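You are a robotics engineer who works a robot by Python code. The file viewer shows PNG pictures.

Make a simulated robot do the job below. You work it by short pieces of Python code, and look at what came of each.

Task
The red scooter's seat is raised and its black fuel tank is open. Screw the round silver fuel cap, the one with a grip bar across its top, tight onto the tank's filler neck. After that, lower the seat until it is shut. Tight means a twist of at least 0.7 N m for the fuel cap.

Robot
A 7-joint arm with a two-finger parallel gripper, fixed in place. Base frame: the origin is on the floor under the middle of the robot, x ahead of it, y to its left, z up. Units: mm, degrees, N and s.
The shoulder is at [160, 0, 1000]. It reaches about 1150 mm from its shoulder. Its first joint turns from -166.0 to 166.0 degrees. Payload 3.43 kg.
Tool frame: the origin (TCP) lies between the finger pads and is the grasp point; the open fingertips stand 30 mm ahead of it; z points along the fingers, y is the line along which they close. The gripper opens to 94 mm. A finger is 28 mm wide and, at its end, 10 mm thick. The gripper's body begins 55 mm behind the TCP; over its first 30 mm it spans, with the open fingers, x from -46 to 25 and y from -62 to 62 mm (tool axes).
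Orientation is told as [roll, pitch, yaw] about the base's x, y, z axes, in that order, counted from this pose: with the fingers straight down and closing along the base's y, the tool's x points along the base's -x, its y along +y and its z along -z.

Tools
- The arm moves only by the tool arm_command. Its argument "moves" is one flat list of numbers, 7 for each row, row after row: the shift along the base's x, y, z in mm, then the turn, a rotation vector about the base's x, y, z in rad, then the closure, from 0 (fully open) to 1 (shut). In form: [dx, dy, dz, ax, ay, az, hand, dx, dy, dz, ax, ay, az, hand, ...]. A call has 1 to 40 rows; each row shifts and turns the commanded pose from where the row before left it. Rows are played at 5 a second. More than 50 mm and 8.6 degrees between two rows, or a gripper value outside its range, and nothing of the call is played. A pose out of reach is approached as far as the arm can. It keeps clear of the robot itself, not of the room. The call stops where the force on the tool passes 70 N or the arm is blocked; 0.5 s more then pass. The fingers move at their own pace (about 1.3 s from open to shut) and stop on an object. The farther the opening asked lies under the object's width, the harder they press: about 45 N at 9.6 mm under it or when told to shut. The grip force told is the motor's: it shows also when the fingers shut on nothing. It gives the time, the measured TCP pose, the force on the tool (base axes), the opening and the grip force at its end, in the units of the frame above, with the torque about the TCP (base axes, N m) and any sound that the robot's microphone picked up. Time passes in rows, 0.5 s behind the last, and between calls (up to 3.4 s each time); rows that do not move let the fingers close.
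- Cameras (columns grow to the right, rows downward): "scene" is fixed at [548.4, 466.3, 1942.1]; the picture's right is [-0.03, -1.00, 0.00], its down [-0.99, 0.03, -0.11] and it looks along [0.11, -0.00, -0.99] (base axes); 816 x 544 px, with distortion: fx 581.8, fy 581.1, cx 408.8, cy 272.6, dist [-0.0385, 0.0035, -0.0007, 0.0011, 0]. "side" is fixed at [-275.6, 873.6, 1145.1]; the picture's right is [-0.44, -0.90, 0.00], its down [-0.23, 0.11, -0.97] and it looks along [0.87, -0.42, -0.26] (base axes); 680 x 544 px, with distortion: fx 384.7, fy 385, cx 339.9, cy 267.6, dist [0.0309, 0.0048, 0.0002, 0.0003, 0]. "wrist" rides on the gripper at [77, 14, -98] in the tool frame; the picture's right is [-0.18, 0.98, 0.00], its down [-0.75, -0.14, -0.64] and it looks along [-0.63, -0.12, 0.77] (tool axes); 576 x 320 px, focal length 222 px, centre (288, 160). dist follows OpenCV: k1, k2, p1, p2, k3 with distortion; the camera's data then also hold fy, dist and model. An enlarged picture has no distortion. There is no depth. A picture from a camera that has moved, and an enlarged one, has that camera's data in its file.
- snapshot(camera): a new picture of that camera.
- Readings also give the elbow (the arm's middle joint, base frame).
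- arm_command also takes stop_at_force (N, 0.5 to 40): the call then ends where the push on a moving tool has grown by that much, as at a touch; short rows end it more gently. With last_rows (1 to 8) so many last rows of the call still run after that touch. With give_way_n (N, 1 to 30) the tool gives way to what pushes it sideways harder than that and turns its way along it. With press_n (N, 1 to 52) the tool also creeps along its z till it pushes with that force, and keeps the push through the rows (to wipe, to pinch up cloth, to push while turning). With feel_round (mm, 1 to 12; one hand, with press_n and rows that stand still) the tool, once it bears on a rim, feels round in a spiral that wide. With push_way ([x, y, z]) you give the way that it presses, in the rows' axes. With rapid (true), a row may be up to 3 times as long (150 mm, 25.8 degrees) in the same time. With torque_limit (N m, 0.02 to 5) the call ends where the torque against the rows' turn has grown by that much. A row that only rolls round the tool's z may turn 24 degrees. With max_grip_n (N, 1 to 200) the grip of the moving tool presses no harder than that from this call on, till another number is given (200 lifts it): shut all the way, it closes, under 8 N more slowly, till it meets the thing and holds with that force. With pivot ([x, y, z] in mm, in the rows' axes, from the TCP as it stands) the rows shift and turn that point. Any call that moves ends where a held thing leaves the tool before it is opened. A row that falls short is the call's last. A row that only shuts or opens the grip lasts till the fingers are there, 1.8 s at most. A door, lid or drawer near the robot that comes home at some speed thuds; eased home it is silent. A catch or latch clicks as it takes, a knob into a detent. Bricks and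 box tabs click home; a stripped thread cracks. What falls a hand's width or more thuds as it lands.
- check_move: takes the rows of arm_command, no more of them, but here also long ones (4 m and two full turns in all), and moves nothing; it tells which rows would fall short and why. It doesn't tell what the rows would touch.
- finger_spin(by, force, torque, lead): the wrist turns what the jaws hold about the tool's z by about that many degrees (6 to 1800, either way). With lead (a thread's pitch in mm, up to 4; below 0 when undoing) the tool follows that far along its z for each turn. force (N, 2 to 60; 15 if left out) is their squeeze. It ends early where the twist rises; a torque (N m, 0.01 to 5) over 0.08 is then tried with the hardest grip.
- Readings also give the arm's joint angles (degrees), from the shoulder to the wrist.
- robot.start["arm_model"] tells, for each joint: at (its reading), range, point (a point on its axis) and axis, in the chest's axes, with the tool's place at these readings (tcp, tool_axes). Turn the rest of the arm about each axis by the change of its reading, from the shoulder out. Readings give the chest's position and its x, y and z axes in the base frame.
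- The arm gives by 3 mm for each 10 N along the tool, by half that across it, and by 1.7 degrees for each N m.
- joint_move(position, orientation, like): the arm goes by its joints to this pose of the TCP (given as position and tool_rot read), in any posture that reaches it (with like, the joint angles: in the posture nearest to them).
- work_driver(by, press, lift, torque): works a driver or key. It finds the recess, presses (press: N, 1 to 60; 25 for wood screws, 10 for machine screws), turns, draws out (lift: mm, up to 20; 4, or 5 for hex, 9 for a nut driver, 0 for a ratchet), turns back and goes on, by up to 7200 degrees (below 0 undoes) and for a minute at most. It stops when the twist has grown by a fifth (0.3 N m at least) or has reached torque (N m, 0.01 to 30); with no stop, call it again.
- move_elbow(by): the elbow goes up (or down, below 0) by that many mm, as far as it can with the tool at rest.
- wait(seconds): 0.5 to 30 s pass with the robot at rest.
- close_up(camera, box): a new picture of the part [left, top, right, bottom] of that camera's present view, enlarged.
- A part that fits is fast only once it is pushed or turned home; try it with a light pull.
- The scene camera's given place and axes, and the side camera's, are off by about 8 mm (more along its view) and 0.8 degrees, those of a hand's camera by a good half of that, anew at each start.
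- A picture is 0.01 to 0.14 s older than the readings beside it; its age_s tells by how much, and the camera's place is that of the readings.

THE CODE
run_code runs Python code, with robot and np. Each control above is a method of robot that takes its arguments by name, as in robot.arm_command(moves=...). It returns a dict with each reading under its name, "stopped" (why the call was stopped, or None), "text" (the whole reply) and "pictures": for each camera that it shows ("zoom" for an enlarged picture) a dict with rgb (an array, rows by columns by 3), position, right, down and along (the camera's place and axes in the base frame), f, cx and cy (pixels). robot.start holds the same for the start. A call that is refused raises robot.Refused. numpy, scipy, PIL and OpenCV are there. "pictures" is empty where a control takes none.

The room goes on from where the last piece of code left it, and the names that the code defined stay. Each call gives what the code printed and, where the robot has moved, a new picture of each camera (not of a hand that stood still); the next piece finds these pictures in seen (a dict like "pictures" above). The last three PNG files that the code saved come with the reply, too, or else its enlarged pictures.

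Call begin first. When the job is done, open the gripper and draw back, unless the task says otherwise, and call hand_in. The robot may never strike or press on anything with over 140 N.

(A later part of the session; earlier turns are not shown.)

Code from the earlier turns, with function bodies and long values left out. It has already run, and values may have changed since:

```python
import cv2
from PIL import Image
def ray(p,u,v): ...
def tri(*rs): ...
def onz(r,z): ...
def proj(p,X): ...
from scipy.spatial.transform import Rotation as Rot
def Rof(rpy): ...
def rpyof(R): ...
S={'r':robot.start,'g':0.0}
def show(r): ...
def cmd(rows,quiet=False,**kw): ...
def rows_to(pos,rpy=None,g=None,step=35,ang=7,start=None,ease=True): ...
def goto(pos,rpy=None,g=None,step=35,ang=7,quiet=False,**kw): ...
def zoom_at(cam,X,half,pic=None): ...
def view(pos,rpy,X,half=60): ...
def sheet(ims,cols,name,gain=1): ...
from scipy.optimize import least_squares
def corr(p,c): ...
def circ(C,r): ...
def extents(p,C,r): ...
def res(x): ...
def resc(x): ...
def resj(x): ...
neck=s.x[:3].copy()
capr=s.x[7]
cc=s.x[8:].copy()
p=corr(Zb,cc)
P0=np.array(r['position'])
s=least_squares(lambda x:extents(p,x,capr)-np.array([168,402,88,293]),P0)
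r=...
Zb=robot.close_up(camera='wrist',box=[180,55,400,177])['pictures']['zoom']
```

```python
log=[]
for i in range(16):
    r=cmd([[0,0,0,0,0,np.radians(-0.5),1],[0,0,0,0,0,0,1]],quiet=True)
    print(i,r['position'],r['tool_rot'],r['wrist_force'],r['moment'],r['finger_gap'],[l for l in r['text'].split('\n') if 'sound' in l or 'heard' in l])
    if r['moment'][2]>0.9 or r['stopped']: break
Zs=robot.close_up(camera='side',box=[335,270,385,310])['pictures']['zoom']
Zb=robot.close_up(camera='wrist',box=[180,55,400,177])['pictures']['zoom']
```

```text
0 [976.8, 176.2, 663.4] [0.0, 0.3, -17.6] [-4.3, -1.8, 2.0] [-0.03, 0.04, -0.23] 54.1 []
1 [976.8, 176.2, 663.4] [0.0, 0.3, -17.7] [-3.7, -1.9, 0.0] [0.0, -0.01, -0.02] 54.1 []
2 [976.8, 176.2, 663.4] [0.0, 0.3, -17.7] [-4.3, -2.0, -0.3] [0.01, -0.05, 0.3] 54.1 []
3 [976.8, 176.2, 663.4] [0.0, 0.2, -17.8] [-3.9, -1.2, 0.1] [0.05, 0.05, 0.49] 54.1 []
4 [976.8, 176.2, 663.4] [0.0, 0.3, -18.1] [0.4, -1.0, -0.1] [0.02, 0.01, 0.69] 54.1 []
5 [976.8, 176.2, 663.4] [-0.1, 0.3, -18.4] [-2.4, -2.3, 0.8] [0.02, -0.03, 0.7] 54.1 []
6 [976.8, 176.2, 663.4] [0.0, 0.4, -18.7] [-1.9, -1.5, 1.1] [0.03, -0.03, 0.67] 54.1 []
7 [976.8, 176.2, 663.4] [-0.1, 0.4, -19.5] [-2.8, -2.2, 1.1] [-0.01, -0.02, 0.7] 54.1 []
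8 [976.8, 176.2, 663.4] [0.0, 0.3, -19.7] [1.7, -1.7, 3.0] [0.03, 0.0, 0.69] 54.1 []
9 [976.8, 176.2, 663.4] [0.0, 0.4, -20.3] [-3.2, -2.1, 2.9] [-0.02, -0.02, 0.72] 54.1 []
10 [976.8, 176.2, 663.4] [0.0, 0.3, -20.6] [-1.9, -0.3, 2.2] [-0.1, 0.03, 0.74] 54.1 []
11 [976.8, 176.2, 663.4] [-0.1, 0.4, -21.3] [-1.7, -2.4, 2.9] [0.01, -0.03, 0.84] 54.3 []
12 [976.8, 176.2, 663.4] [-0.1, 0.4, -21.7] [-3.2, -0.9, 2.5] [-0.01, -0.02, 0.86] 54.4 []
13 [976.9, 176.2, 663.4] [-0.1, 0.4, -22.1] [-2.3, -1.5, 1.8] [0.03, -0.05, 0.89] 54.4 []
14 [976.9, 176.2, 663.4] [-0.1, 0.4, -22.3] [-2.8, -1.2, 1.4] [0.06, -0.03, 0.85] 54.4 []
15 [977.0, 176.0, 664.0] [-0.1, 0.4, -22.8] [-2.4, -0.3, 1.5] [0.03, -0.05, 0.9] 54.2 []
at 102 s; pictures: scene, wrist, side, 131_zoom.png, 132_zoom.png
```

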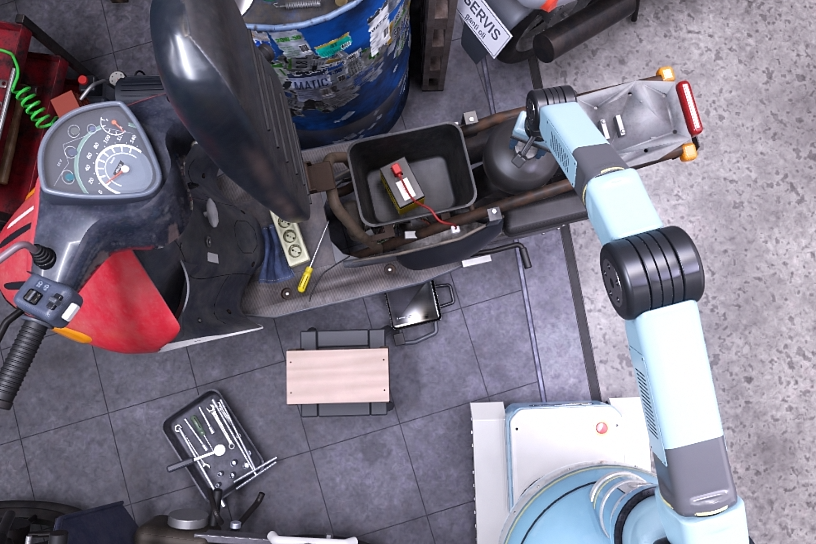

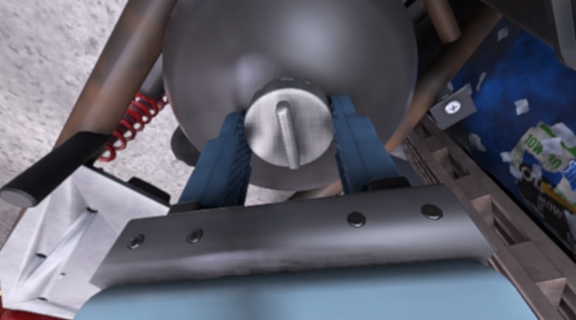

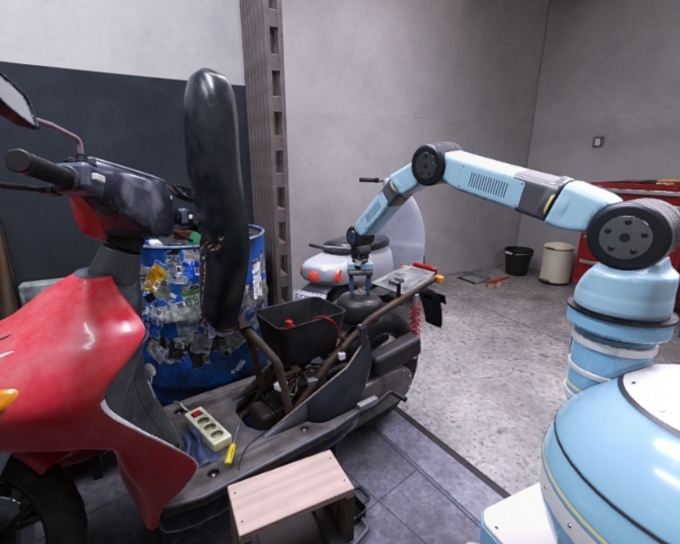

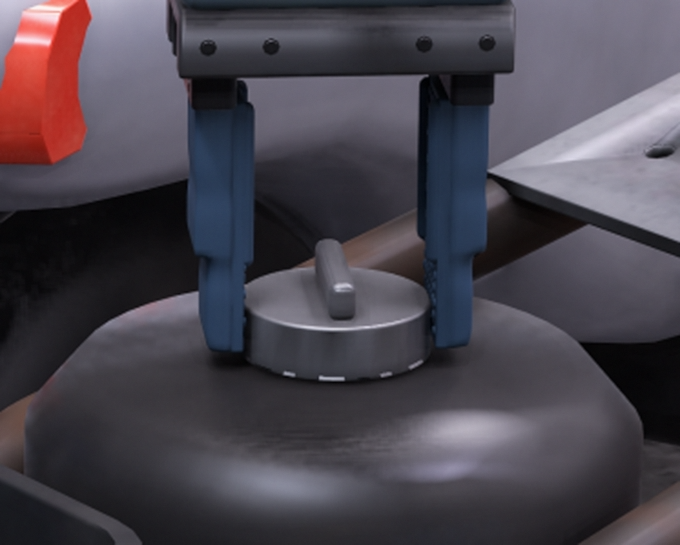

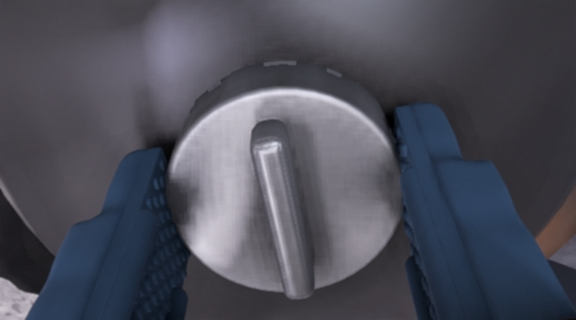

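```python
for i in range(8):
    r=cmd([[0,0,0,0,0,np.radians(-0.5),1],[0,0,0,0,0,0,1]],quiet=True)
    print(i,r['position'],r['tool_rot'],r['wrist_force'],r['moment'],r['finger_gap'])
    if r['moment'][2]>1.0 or r['stopped']: break
print(r['text'])
for i in range(5):
    if r['moment'][2]<0.3: break
    r=cmd([[0,0,0,0,0,np.radians(0.5),1],[0,0,0,0,0,0,1]],quiet=True)
    print('relax',r['position'],r['tool_rot'],r['wrist_force'],r['moment'])
r=cmd([[0,0,0.8,0,0,0,1]]*4+[[0,0,0,0,0,0,1]]*3)
r=cmd([[0,0,-0.8,0,0,0,1]]*3+[[0,0,0,0,0,0,1]]*3)
```

```text
0 [977.0, 176.0, 664.0] [-0.1, 0.4, -23.3] [-2.9, -1.2, 0.9] [-0.02, -0.02, 0.94] 54.2
1 [977.0, 176.0, 664.0] [-0.1, 0.4, -23.8] [-2.2, -0.1, 0.0] [0.0, -0.04, 0.98] 54.2
2 [977.0, 175.9, 664.0] [0.1, 0.5, -24.1] [-3.2, 1.8, 3.2] [0.0, -0.05, 0.96] 54.2
3 [977.0, 175.9, 664.0] [0.1, 0.4, -24.9] [0.5, -0.6, 1.0] [0.01, 0.01, 1.02] 54.2
t: 104.4
position: [977.0, 175.9, 664.0]
tool_rot: [0.1, 0.4, -24.9]
wrist_force: [0.5, -0.6, 1.0]
moment: [0.01, 0.01, 1.02]
finger_gap: 54.2
finger_force: 42.0
joint angles: [-15.5, 69.3, -6.8, 63.3, 8.8, 48.3, 32.0]
elbow: [623.8, 121.7, 1137.4]
joints allow a turn about the tool's z of: [160.0, -240.0]
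chest position: [160.5, -0.6, 999.1]
chest axes: [[1.0, 0.0, -0.0009], [0.0, 1.0, 0.0], [0.0009, 0.0, 1.0]]
relax [977.0, 175.9, 664.0] [0.1, 0.4, -24.9] [1.6, -0.4, 0.4] [-0.02, 0.03, 0.91]
relax [977.0, 175.9, 664.0] [0.0, 0.4, -24.9] [-2.6, -0.4, 2.6] [0.04, -0.06, 0.38]
relax [977.0, 175.9, 664.0] [0.1, 0.4, -24.9] [-2.3, 0.2, 1.0] [0.01, -0.06, 0.32]
relax [977.0, 175.9, 664.0] [0.0, 0.4, -24.9] [-3.3, -0.6, 1.4] [0.03, -0.04, 0.04]
{'t': 107.8, 'position': [977.0, 175.9, 664.0], 'tool_rot': [0.0, 0.4, -24.9], 'wrist_force': [-2.8, -0.6, -6.7], 'moment': [-0.03, -0.02, 0.03], 'finger_gap': 54.2, 'finger_force': 41.5, 'joint angles': [-15.5, 69.3, -6.8, 63.3, 8.8, 48.3, 32.0], 'elbow': [626.7, 121.7, 1138.4], 'stopped': None}
  > mean force: [-2.83, -0.29, -6.27]
  > joints allow a turn about the tool's z of: [160.0, -240.0]
{'t': 109.1, 'position': [977.0, 175.9, 664.0], 'tool_rot': [0.0, 0.4, -24.9], 'wrist_force': [-5.2, -0.8, -0.6], 'moment': [0.0, 0.01, 0.02], 'finger_gap': 54.2, 'finger_force': 41.7, 'joint angles': [-15.5, 69.3, -6.8, 63.2, 8.8, 48.4, 32.0], 'elbow': [624.0, 119.6, 1133.3], 'stopped': None}
  > mean force: [-3.94, -0.5, -0.25]
  > joints allow a turn about the tool's z of: [160.0, -240.0]
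at 109 s; pictures: scene, wrist, side
```

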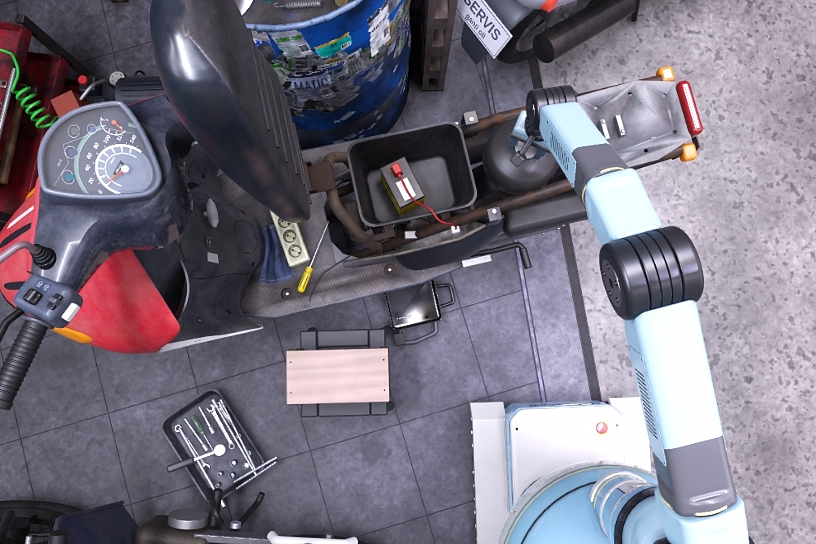

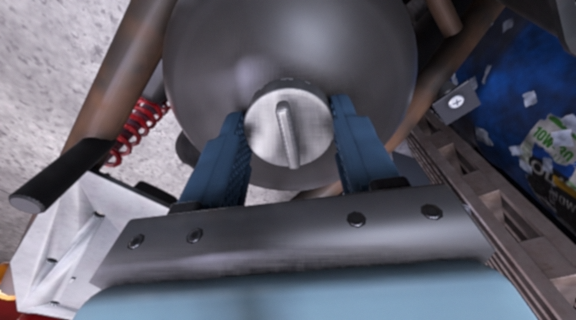

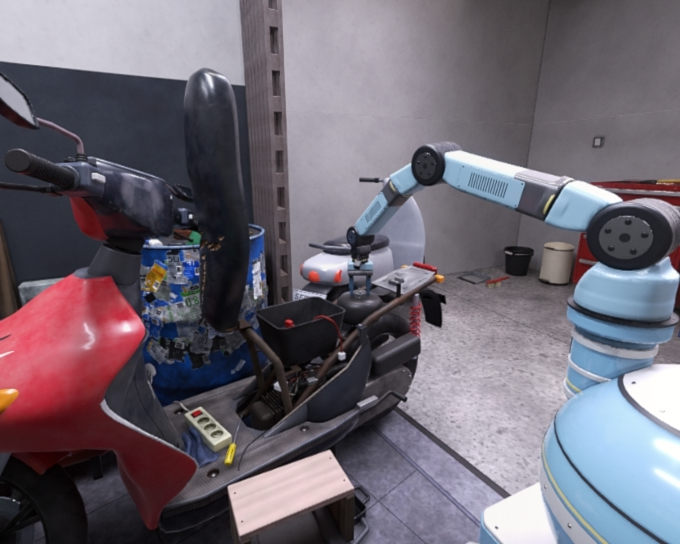

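```python
r=cmd([[0,0,0,0,0,0,0.2]]*3)
r=goto([977,176,740],None,g=0.2,step=15)
Zs=robot.close_up(camera='side',box=[335,270,385,310])['pictures']['zoom']
Zb=zoom_at('wrist',neck,70)
r=goto([900,200,950],[0,0,0],g=0)
Zt=robot.close_up(camera='side',box=[150,250,310,378])['pictures']['zoom']
```

```text
{'t': 110.7, 'position': [977.4, 176.0, 663.6], 'tool_rot': [0.0, 0.5, -24.8], 'wrist_force': [0.8, 0.1, 0.0], 'moment': [0.02, 0.0, 0.02], 'finger_gap': 75.1, 'finger_force': 0.1, 'joint angles': [-15.5, 69.4, -6.8, 63.0, 8.8, 48.5, 32.0], 'elbow': [624.5, 122.7, 1139.0], 'stopped': None}
  > mean force: [-0.86, 0.0, 0.09]
  > joints allow a turn about the tool's z of: [160.0, -240.0]
{'t': 112.6, 'position': [977.6, 175.3, 740.2], 'tool_rot': [0.0, 0.5, -24.9], 'wrist_force': [0.3, 0.0, -0.2], 'moment': [0.03, 0.01, 0.0], 'finger_gap': 75.1, 'finger_force': 0.0, 'joint angles': [-15.7, 63.2, -7.1, 65.3, 8.4, 52.5, 32.1], 'elbow': [607.0, 121.0, 1188.8], 'stopped': None}
  > joints allow a turn about the tool's z of: [160.0, -240.0]
{'t': 114.9, 'position': [898.3, 201.2, 949.2], 'tool_rot': [-0.1, 0.1, 0.5], 'wrist_force': [-0.2, -0.6, -1.1], 'moment': [0.0, 0.01, -0.05], 'finger_gap': 94.1, 'finger_force': 0.0, 'joint angles': [-16.7, 41.5, -2.2, 79.1, 1.6, 59.3, 13.7], 'elbow': [508.4, 100.8, 1343.9], 'stopped': None}
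  > joints allow a turn about the tool's z of: [190.0, -220.0]
at 115 s; pictures: scene, wrist, side, 147_zoom.png, 149_zoom.png, 151_zoom.png
```

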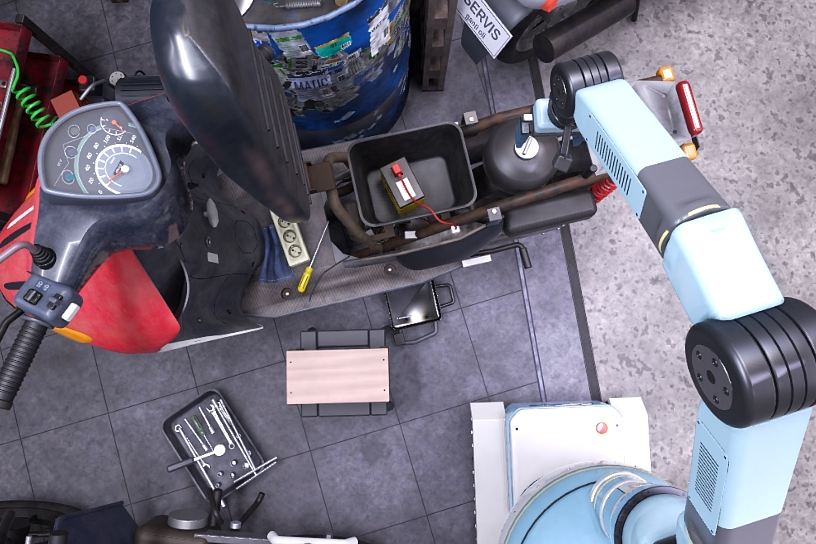

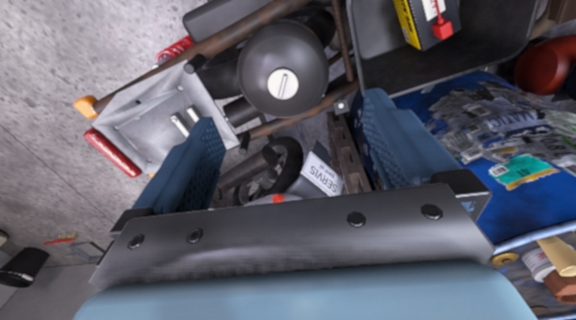

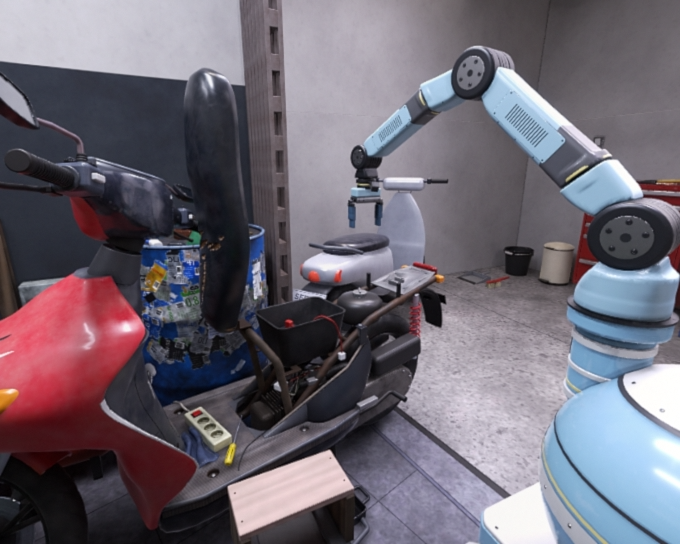

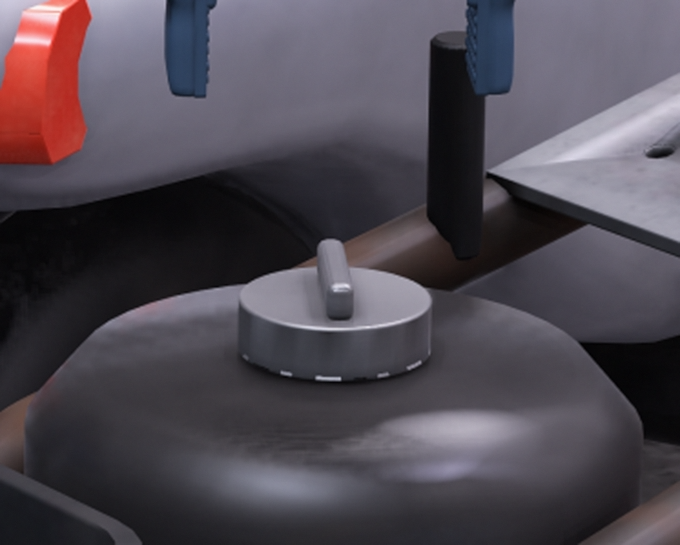

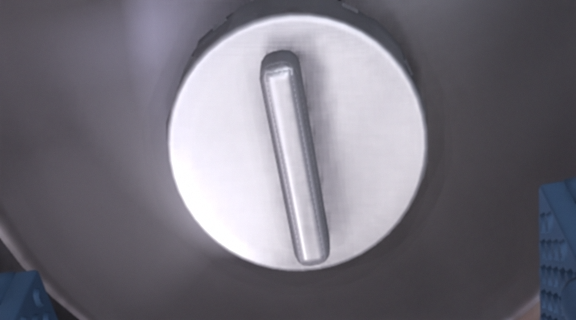

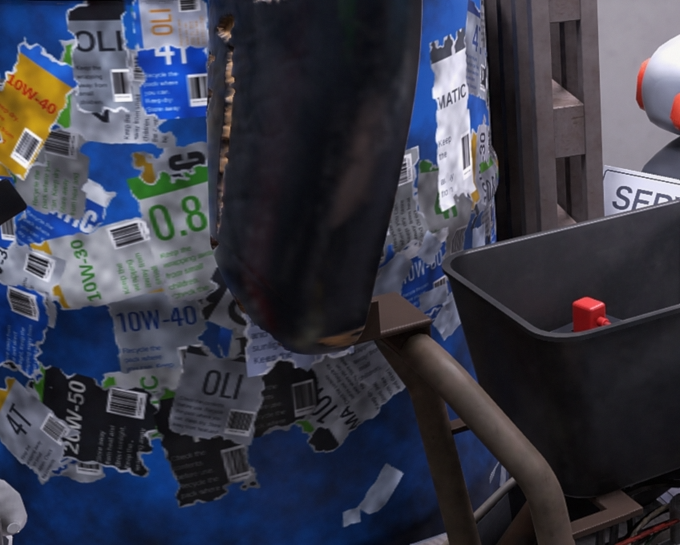

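```python
lat=np.array([0.981,0.193,0]);lat/=np.linalg.norm(lat);fwd=np.array([-lat[1],lat[0],0]);up=np.array([0,0,1.])
def Rzx(z,x):
    z=np.array(z,float);z/=np.linalg.norm(z);x=np.array(x,float);x=x-z*(x@z);x/=np.linalg.norm(x)
    return np.stack([x,np.cross(z,x),z],1)
def chk(pos,R,start=None):
    p0,rp0=(S['r']['position'],S['r']['tool_rot']) if start is None else start
    rv=Rot.from_matrix(R@Rof(rp0).T).as_rotvec()
    return robot.check_move(moves=[float(a) for a in np.r_[np.array(pos)-p0,rv,0]])['text']
# fingers toward the scooter's front and down, camera on the robot's side
R1=Rzx(fwd*np.sin(np.radians(50))-up*np.cos(np.radians(50)),-fwd-up)
print(rpyof(R1),chk([930,300,1000],R1))
r=goto([930,300,1000],rpyof(R1))
W=[robot.snapshot(camera='wrist')['pictures']['wrist']]
W.append(robot.close_up(camera='wrist',box=[150,0,430,156])['pictures']['zoom'])
```

```text
[ -0.   -50.   101.13] every row is in reach
{'t': 119.1, 'position': [931.2, 299.9, 1000.9], 'tool_rot': [0.2, -50.4, 100.9], 'wrist_force': [0.3, -0.7, -1.1], 'moment': [-0.03, 0.0, -0.02], 'finger_gap': 94.1, 'finger_force': 0.1, 'joint angles': [14.5, 57.9, 50.6, 68.9, 10.6, 60.4, -89.6], 'elbow': [592.2, -78.9, 1240.1], 'stopped': None}
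  > joints allow a turn about the tool's z of: [280.0, -120.0]
at 119 s; pictures: scene, wrist, side, 156_zoom.png
```

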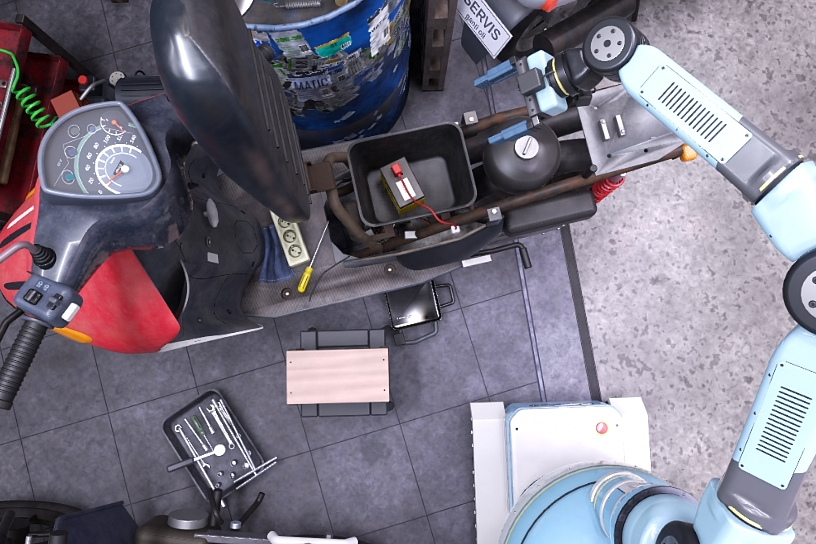

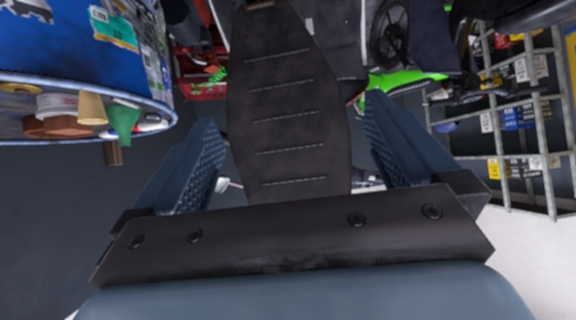

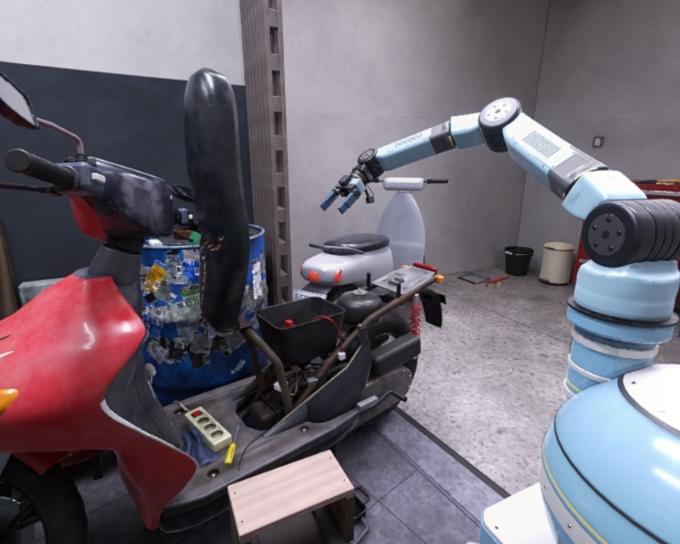

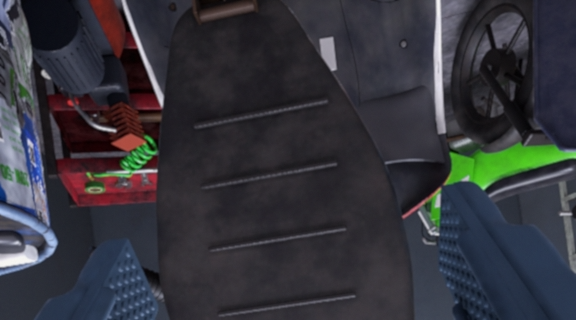

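```python
def snapw(): return robot.snapshot(camera='wrist')['pictures']['wrist']
def big(p,name,s=2,gain=1.6):
    im=np.clip(255*(p['rgb']/255.)**(1/gain),0,255).astype(np.uint8)
    Image.fromarray(cv2.resize(im,None,fx=s,fy=s,interpolation=cv2.INTER_CUBIC)).save(name)
R2=Rzx(fwd*np.sin(np.radians(35))-up*np.cos(np.radians(35)),-fwd-up)
r=goto([915,470,830],rpyof(R2),quiet=True)
Wh=snapw(); Whz=zoom_at('wrist',[885,650,630],100,pic=Wh)
big(Whz,'h.png')
goto([930,330,1050],rpyof(R1),quiet=True)
R3=Rzx(fwd,-up)
print(chk([930,350,1250],R3))
r=goto([930,350,1250],rpyof(R3))
Wt=snapw();big(Wt,'t.png')
```

```text
every row is in reach
solution.py:74: UserWarning: Gimbal lock detected. Setting third angle to zero since it is not possible to uniquely determine all angles.
{'t': 125.9, 'position': [930.8, 350.6, 1249.7], 'tool_rot': [-167.4, -89.8, -91.2], 'wrist_force': [0.7, -0.8, -0.3], 'moment': [0.0, 0.02, -0.01], 'finger_gap': 94.1, 'finger_force': 0.0, 'joint angles': [16.8, 61.9, 71.9, 58.7, 33.0, 64.0, -89.5], 'elbow': [599.1, -86.2, 1223.0], 'stopped': None}
  > joints allow a turn about the tool's z of: [270.0, -120.0]
at 126 s; pictures: scene, wrist, side, h.png, t.png
```

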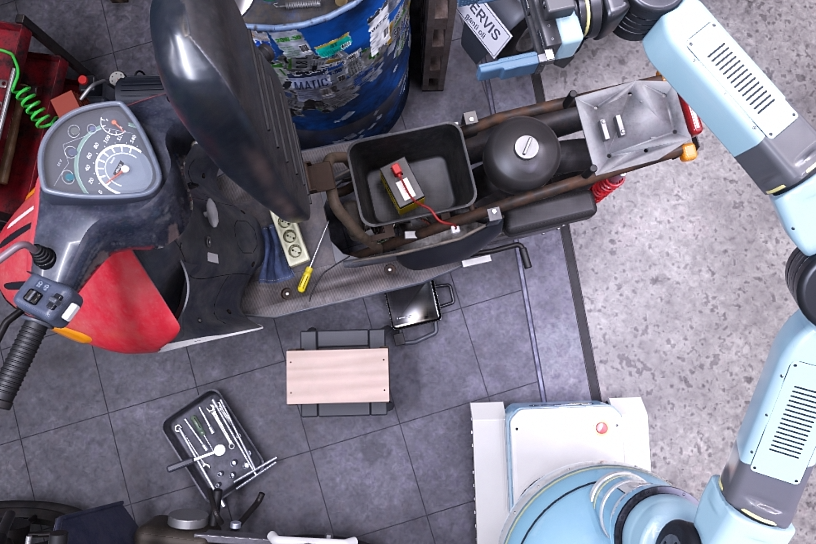

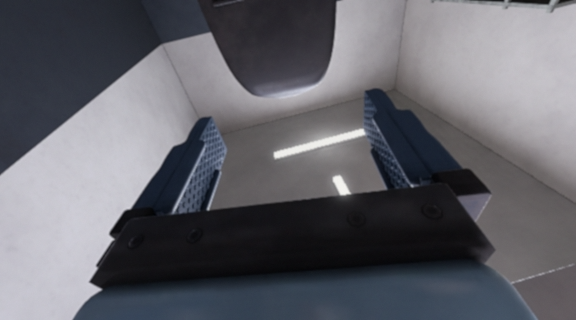

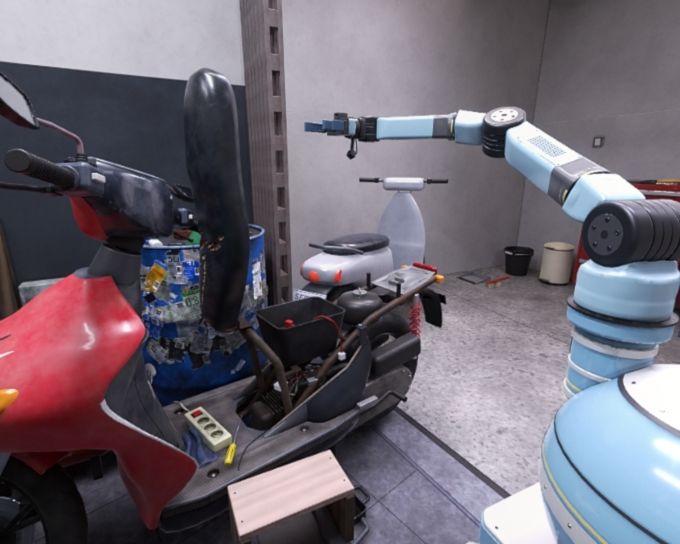

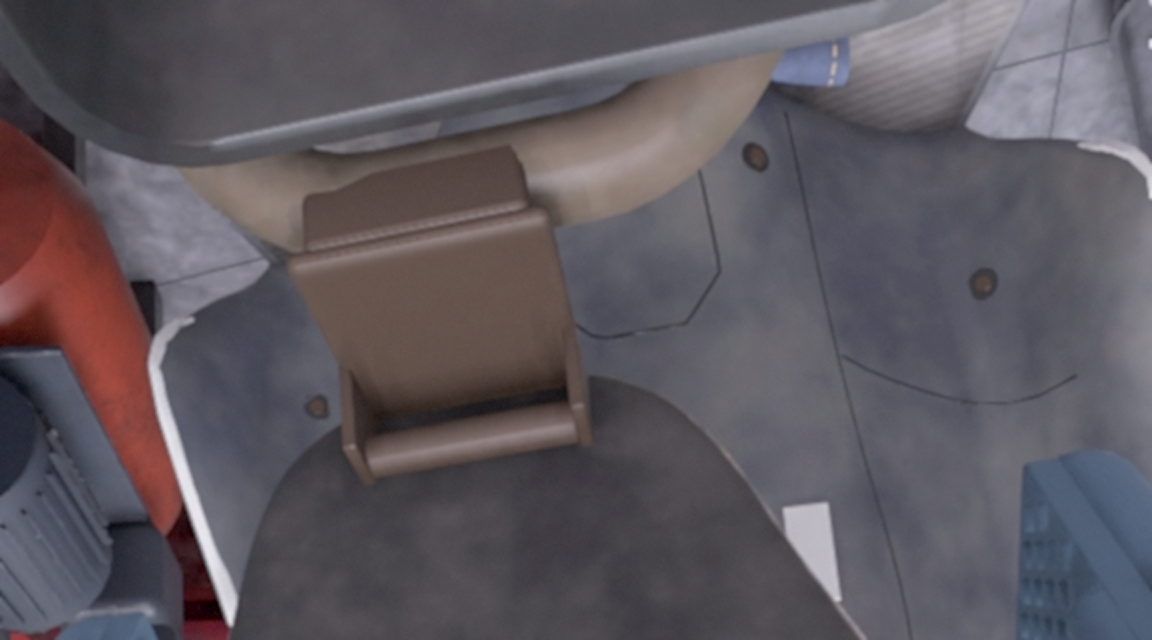

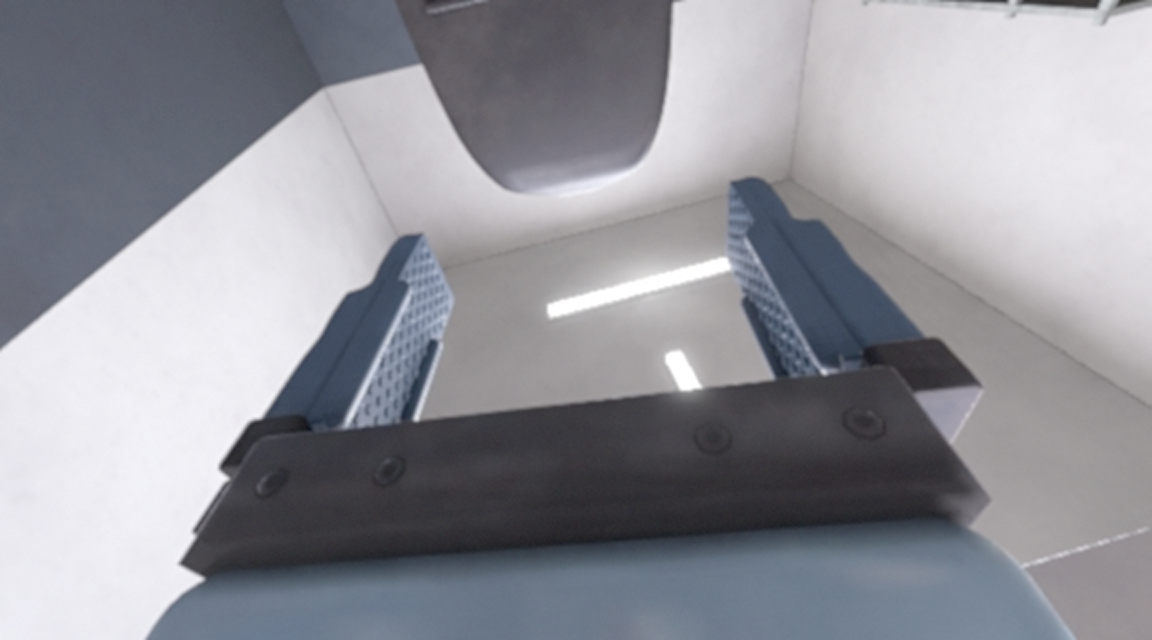

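```python
import warnings;warnings.filterwarnings('ignore')
R4=Rzx(lat*np.cos(np.radians(20))-up*np.sin(np.radians(20)),-up)
print(rpyof(R4))
print(chk([700,380,1250],R4))
print(chk([560,600,1250],R4))
r=goto([680,400,1250],rpyof(R4))
r=goto([560,610,1270],rpyof(R4))
Ws1=snapw();big(Ws1,'s1.png')
```

```text
[ -0.   -70.    11.13]
every row is in reach
every row is in reach
{'t': 130.2, 'position': [679.1, 400.7, 1249.5], 'tool_rot': [-0.1, -70.0, 11.2], 'wrist_force': [0.3, -0.2, -0.3], 'moment': [-0.01, 0.03, -0.04], 'finger_gap': 94.1, 'finger_force': 0.0, 'joint angles': [23.2, 29.7, 92.4, 114.0, 72.0, -65.5, -77.0], 'elbow': [402.0, -57.5, 1436.1], 'stopped': None}
  > joints allow a turn about the tool's z of: [280.0, -100.0]
{'t': 132.5, 'position': [559.8, 609.9, 1269.9], 'tool_rot': [-0.2, -70.0, 11.2], 'wrist_force': [-0.8, 0.3, 0.0], 'moment': [-0.01, -0.01, -0.01], 'finger_gap': 94.1, 'finger_force': 0.2, 'joint angles': [-19.2, 34.9, 75.4, 95.1, 74.7, -84.9, -78.6], 'elbow': [424.8, 133.7, 1403.8], 'stopped': None}
  > joints allow a turn about the tool's z of: [270.0, -90.0]
at 133 s; pictures: scene, wrist, side, s1.png
```

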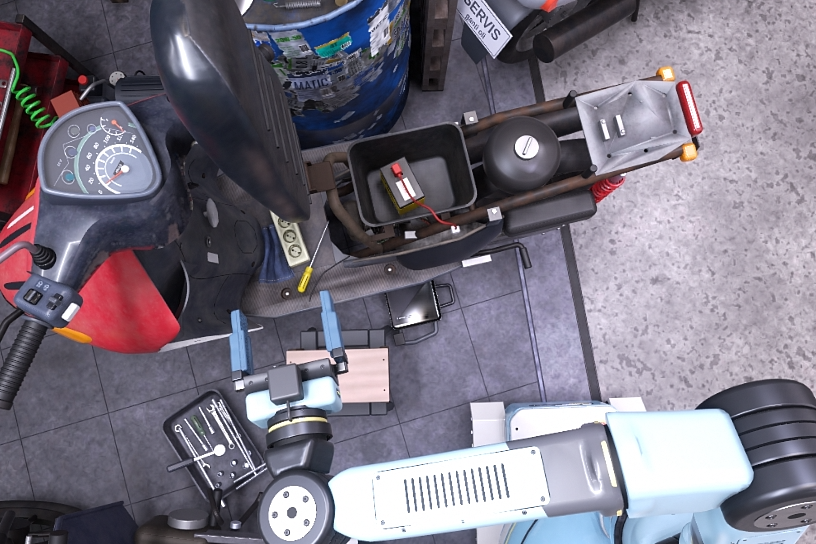

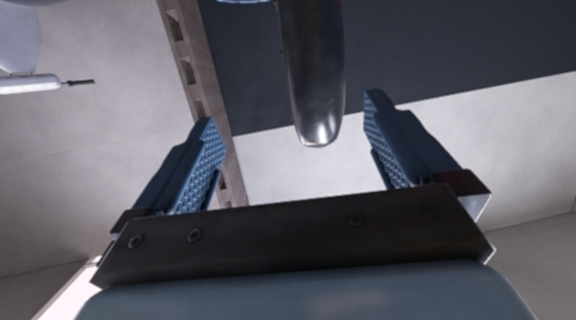

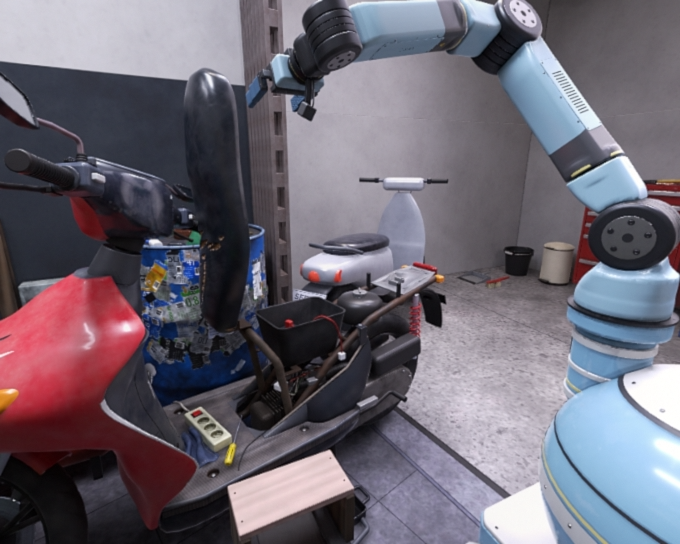

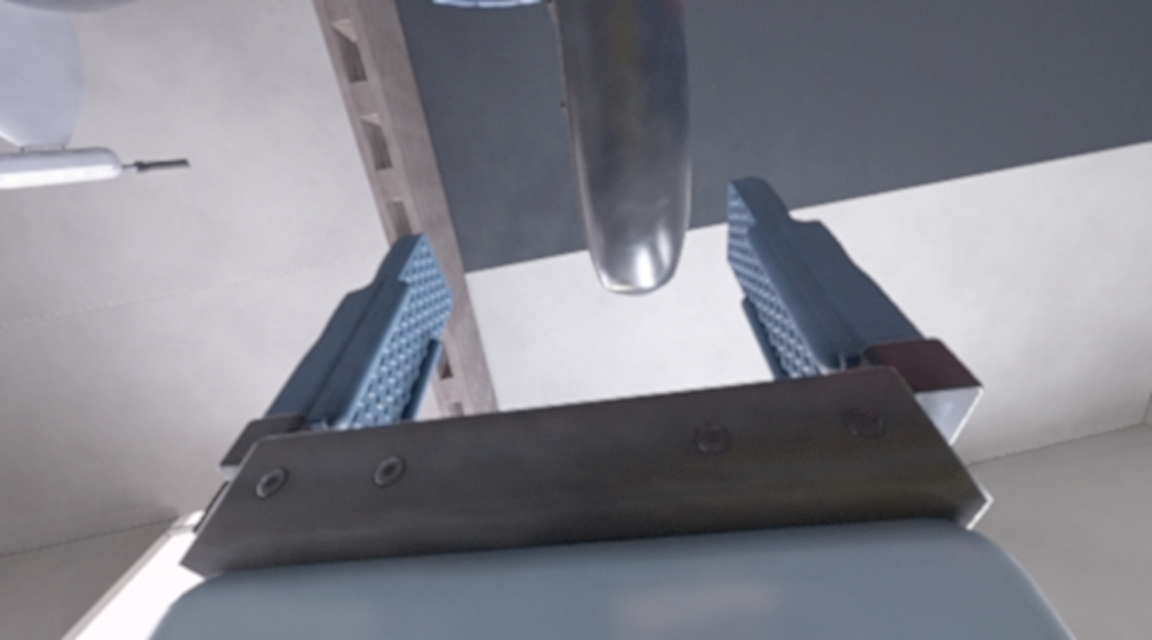

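```python
O=np.array([976.9,175.5,0.])
def Wd(l,f,z): return O+l*lat+f*fwd+z*up
def Lc(X): X=np.array(X)-O;return np.array([X@lat,X@fwd,X[2]])
def rect(p,fn,ar,br,sc=1.0,name=None,gain=1.7,grid=50):
    a=np.arange(ar[0],ar[1],np.sign(ar[1]-ar[0])/sc);b=np.arange(br[0],br[1],np.sign(br[1]-br[0])/sc)
    A,B=np.meshgrid(a,b);X=fn(A.ravel()[:,None],B.ravel()[:,None])
    uv=proj(p,X).astype(np.float32).reshape(len(b),len(a),2)
    im=cv2.remap(p['rgb'],uv[...,0],uv[...,1],cv2.INTER_CUBIC)
    im=np.clip(255*(im/255.)**(1/gain),0,255).astype(np.uint8).copy();ov=im.copy()
    for g in range(-2000,2000,grid):
        if min(ar)<=g<=max(ar):
            i=int(np.argmin(abs(a-g)));cv2.line(ov,(i,0),(i,len(b)),(255,255,0),1);cv2.putText(im,str(g),(i+1,12),0,0.38,(255,0,0),1);cv2.putText(ov,str(g),(i+1,12),0,0.38,(255,0,0),1)
        if min(br)<=g<=max(br):
            j=int(np.argmin(abs(b-g)));cv2.line(ov,(0,j),(len(a),j),(255,255,0),1);cv2.putText(im,str(g),(1,j-2),0,0.38,(255,0,0),1);cv2.putText(ov,str(g),(1,j-2),0,0.38,(255,0,0),1)
    im=cv2.addWeighted(im,0.7,ov,0.3,0)
    if name: Image.fromarray(im).save(name)
    return im
Ws1z=robot.close_up(camera='wrist',box=[170,0,460,161])['pictures']['zoom']
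R5=Rzx(lat*np.cos(np.radians(35))-up*np.sin(np.radians(35)),-up)
r=goto([560,610,1050],rpyof(R5),quiet=True);Ws2=snapw();Ws2z=robot.close_up(camera='wrist',box=[150,0,460,172])['pictures']['zoom']
r=goto([570,590,800],rpyof(R5));Ws3=snapw();Ws3z=robot.close_up(camera='wrist',box=[170,0,400,128])['pictures']['zoom']
ims=[rect(corr(p,cc),lambda a,b:Wd(0,a,b),(700,400),(1420,560),1.1) for p in (Ws1z,Ws2z,Ws3)]
Image.fromarray(np.hstack(ims)).save('prof.png');big(Ws3z,'s3.png')
print(Lc(corr(Ws1,cc)['position']),Lc(corr(Ws2,cc)['position']),Lc(corr(Ws3,cc)['position']))
```

```text
{'t': 137.2, 'position': [568.8, 590.1, 800.7], 'tool_rot': [-0.4, -55.2, 11.3], 'wrist_force': [-0.1, 0.2, 0.5], 'moment': [0.0, 0.0, 0.03], 'finger_gap': 94.1, 'finger_force': 0.0, 'joint angles': [-26.4, 65.5, 55.7, 109.5, 56.1, -83.3, -47.3], 'elbow': [560.4, 239.9, 1183.5], 'stopped': None}
  > joints allow a turn about the tool's z of: [260.0, -140.0]
[-443.99  521.12 1235.95] [-449.23  521.02 1046.5 ] [-444.04  499.24  797.3 ]
at 137 s; pictures: scene, wrist, side, prof.png, s3.png
```

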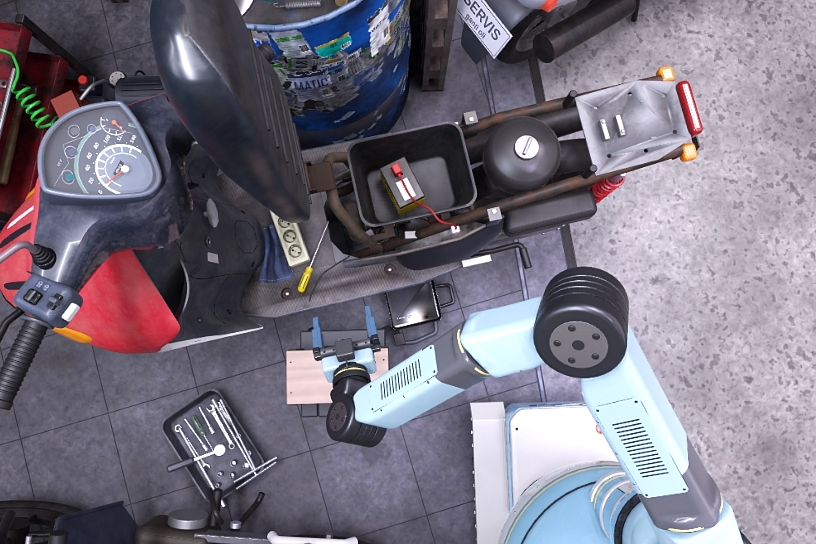

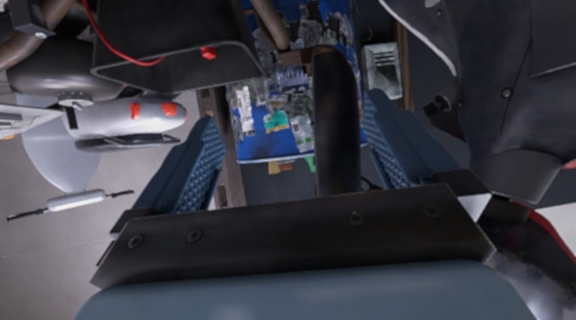

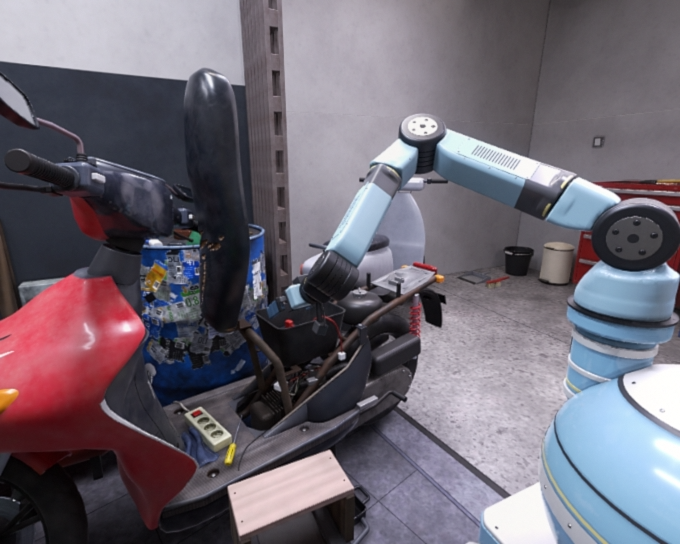

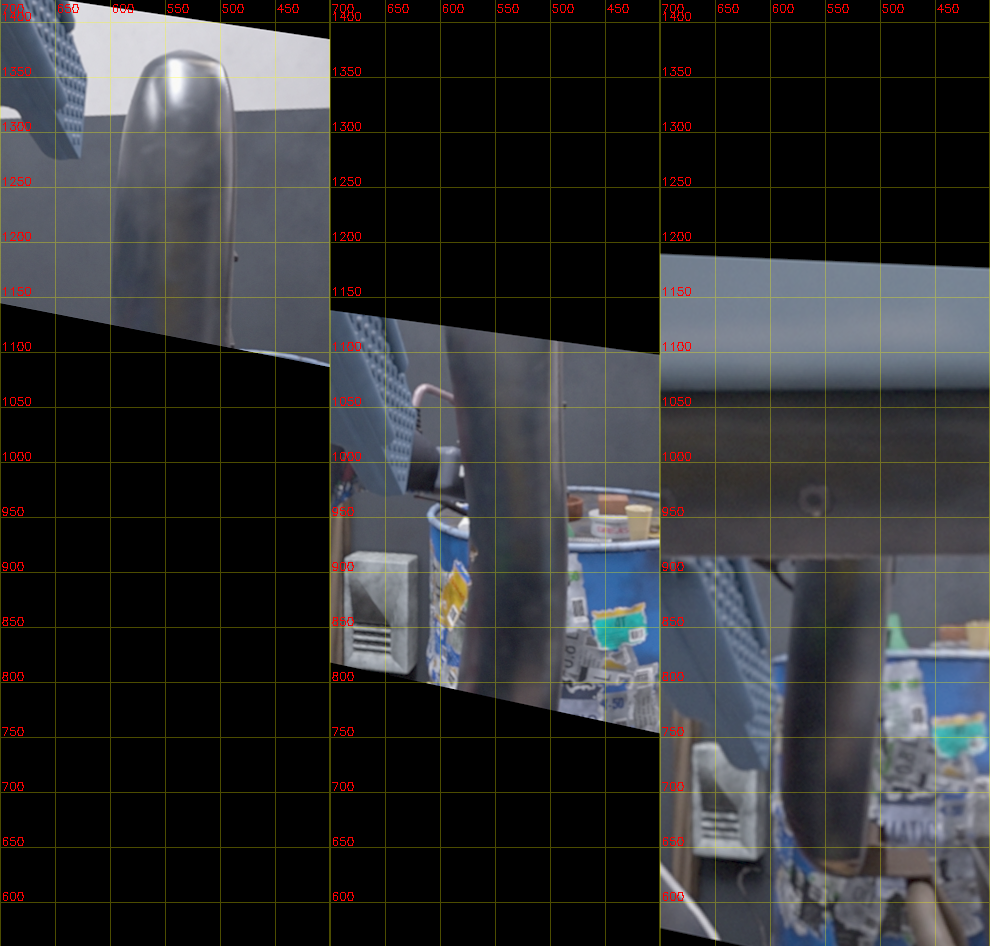

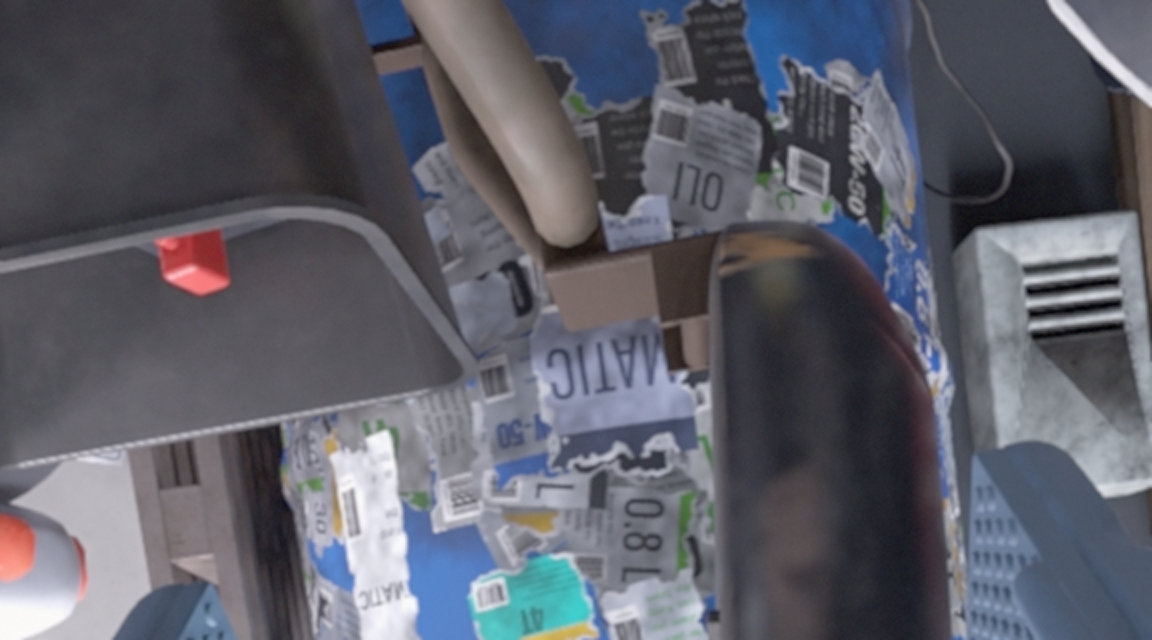

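```python
ph=corr(Whz,cc);p1=corr(W[1],cc);p3=corr(Ws3z,cc)
for a,b in [((368/2,460/2),(200,17)),((578/2,422/2),(255,8))]:
    X,e=tri(ray(ph,*a),ray(p1,*b));print('pin',Lc(X),e)
for a,b in [((290/2,263/2),(565/2,331/2)),((545/2,210/2),(547/2,270/2))]:
    X,e=tri(ray(ph,*a),ray(p3,*b));print('plate corner',Lc(X),e)
X,e=tri(ray(ph,368/2,460/2),ray(p3,698/2,366/2));print('pin far',Lc(X),e)
X,e=tri(ray(ph,578/2,422/2),ray(p3,695/2,317/2));print('pin near',Lc(X),e)
goto([570,590,1100],rpyof(R4),quiet=True)
OB=[]
for az in (20,40,60):
    d=lat*np.cos(np.radians(az))+fwd*np.sin(np.radians(az))
    Rv=Rzx(d*np.cos(np.radians(20))-up*np.sin(np.radians(20)),-up)
    r=goto(Wd(-100,540,1205)-d*250,rpyof(Rv),quiet=True);print(r['position'],r['joint angles'])
    OB.append(snapw())
sheet([np.clip(255*(p['rgb']/255.)**(1/1.6),0,255).astype(np.uint8) for p in OB],2,'ob.png')
```

```text
pin [ 73.01 506.49 647.45] [0.600928292174076, 0.6009282921739498]
pin [ 16.78 582.   596.76] [0.7906415381616705, 0.7906415381615234]
plate corner [ 74.33 451.08 624.53] [0.2296496066352436, 0.22964960663502745]
plate corner [  7.16 453.43 622.41] [0.520478739846918, 0.5204787398468895]
pin far [ 73.1  507.55 649.39] [1.7000647131123552, 1.7000647131122828]
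pin near [  9.92 507.89 648.9 ] [1.3922399798452065, 1.392239979845225]
[560.7, 555.9, 1205.2] [1.1, 32.3, 84.6, 114.6, 65.3, -62.0, -73.2]
[616.4, 492.3, 1205.8] [23.6, 38.6, 95.3, 118.9, 57.1, -36.0, -85.1]
[693.7, 449.7, 1203.1] [30.1, 36.0, 82.8, 110.5, 61.4, 4.4, -101.5]
at 144 s; pictures: scene, wrist, side, ob.png
```

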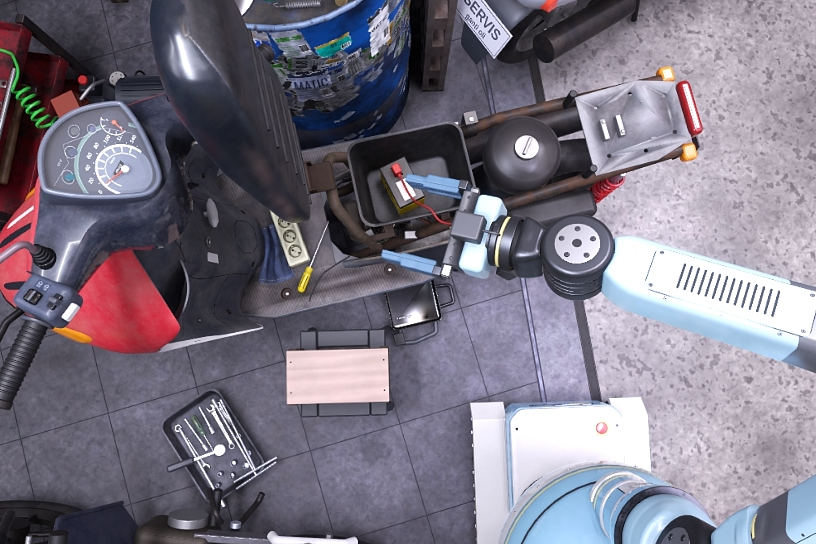

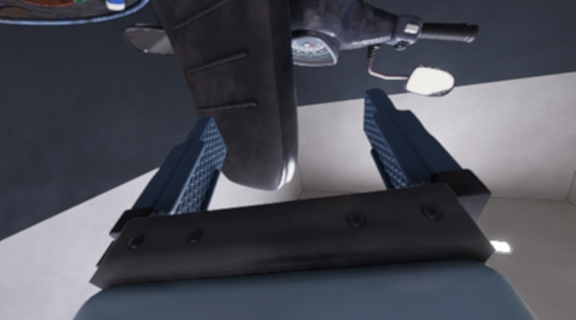

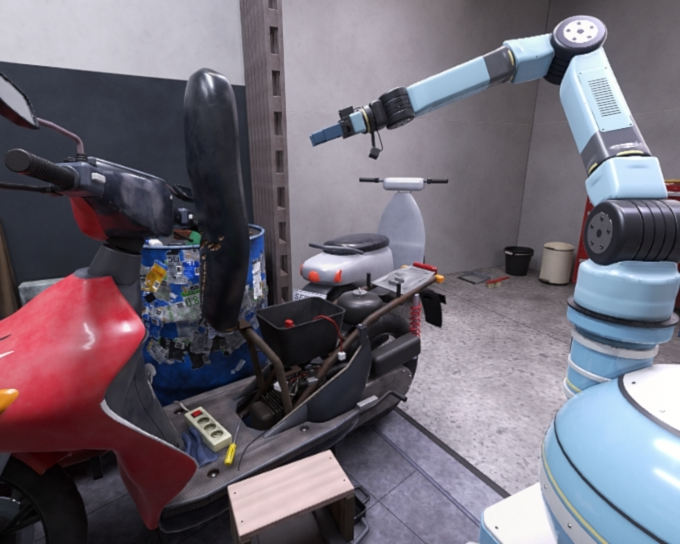

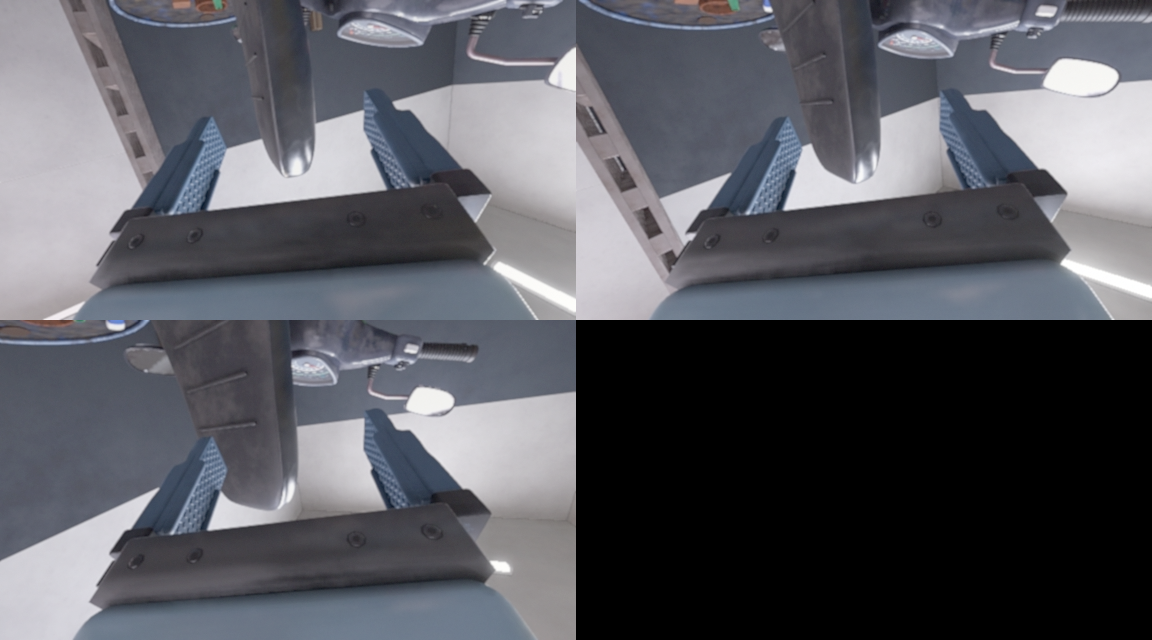

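```python
OBz=robot.close_up(camera='wrist',box=[90,0,400,172])['pictures']['zoom']
ims=[rect(corr(p,cc),lambda a,b:Wd(a,489,b),(-150,220),(1420,800),1.1,gain=2.2) for p in (W[0],Wt,OBz,OB[1])]
Image.fromarray(np.hstack(ims)).save('und.png')
ims=[rect(robot.start['pictures']['scene'],lambda a,b:Wd(b,a,690),(650,-500),(250,-250),1.0,gain=1.5)]
Image.fromarray(np.hstack(ims)).save('top.png')
```

```text
at 144 s; pictures: und.png, top.png
```

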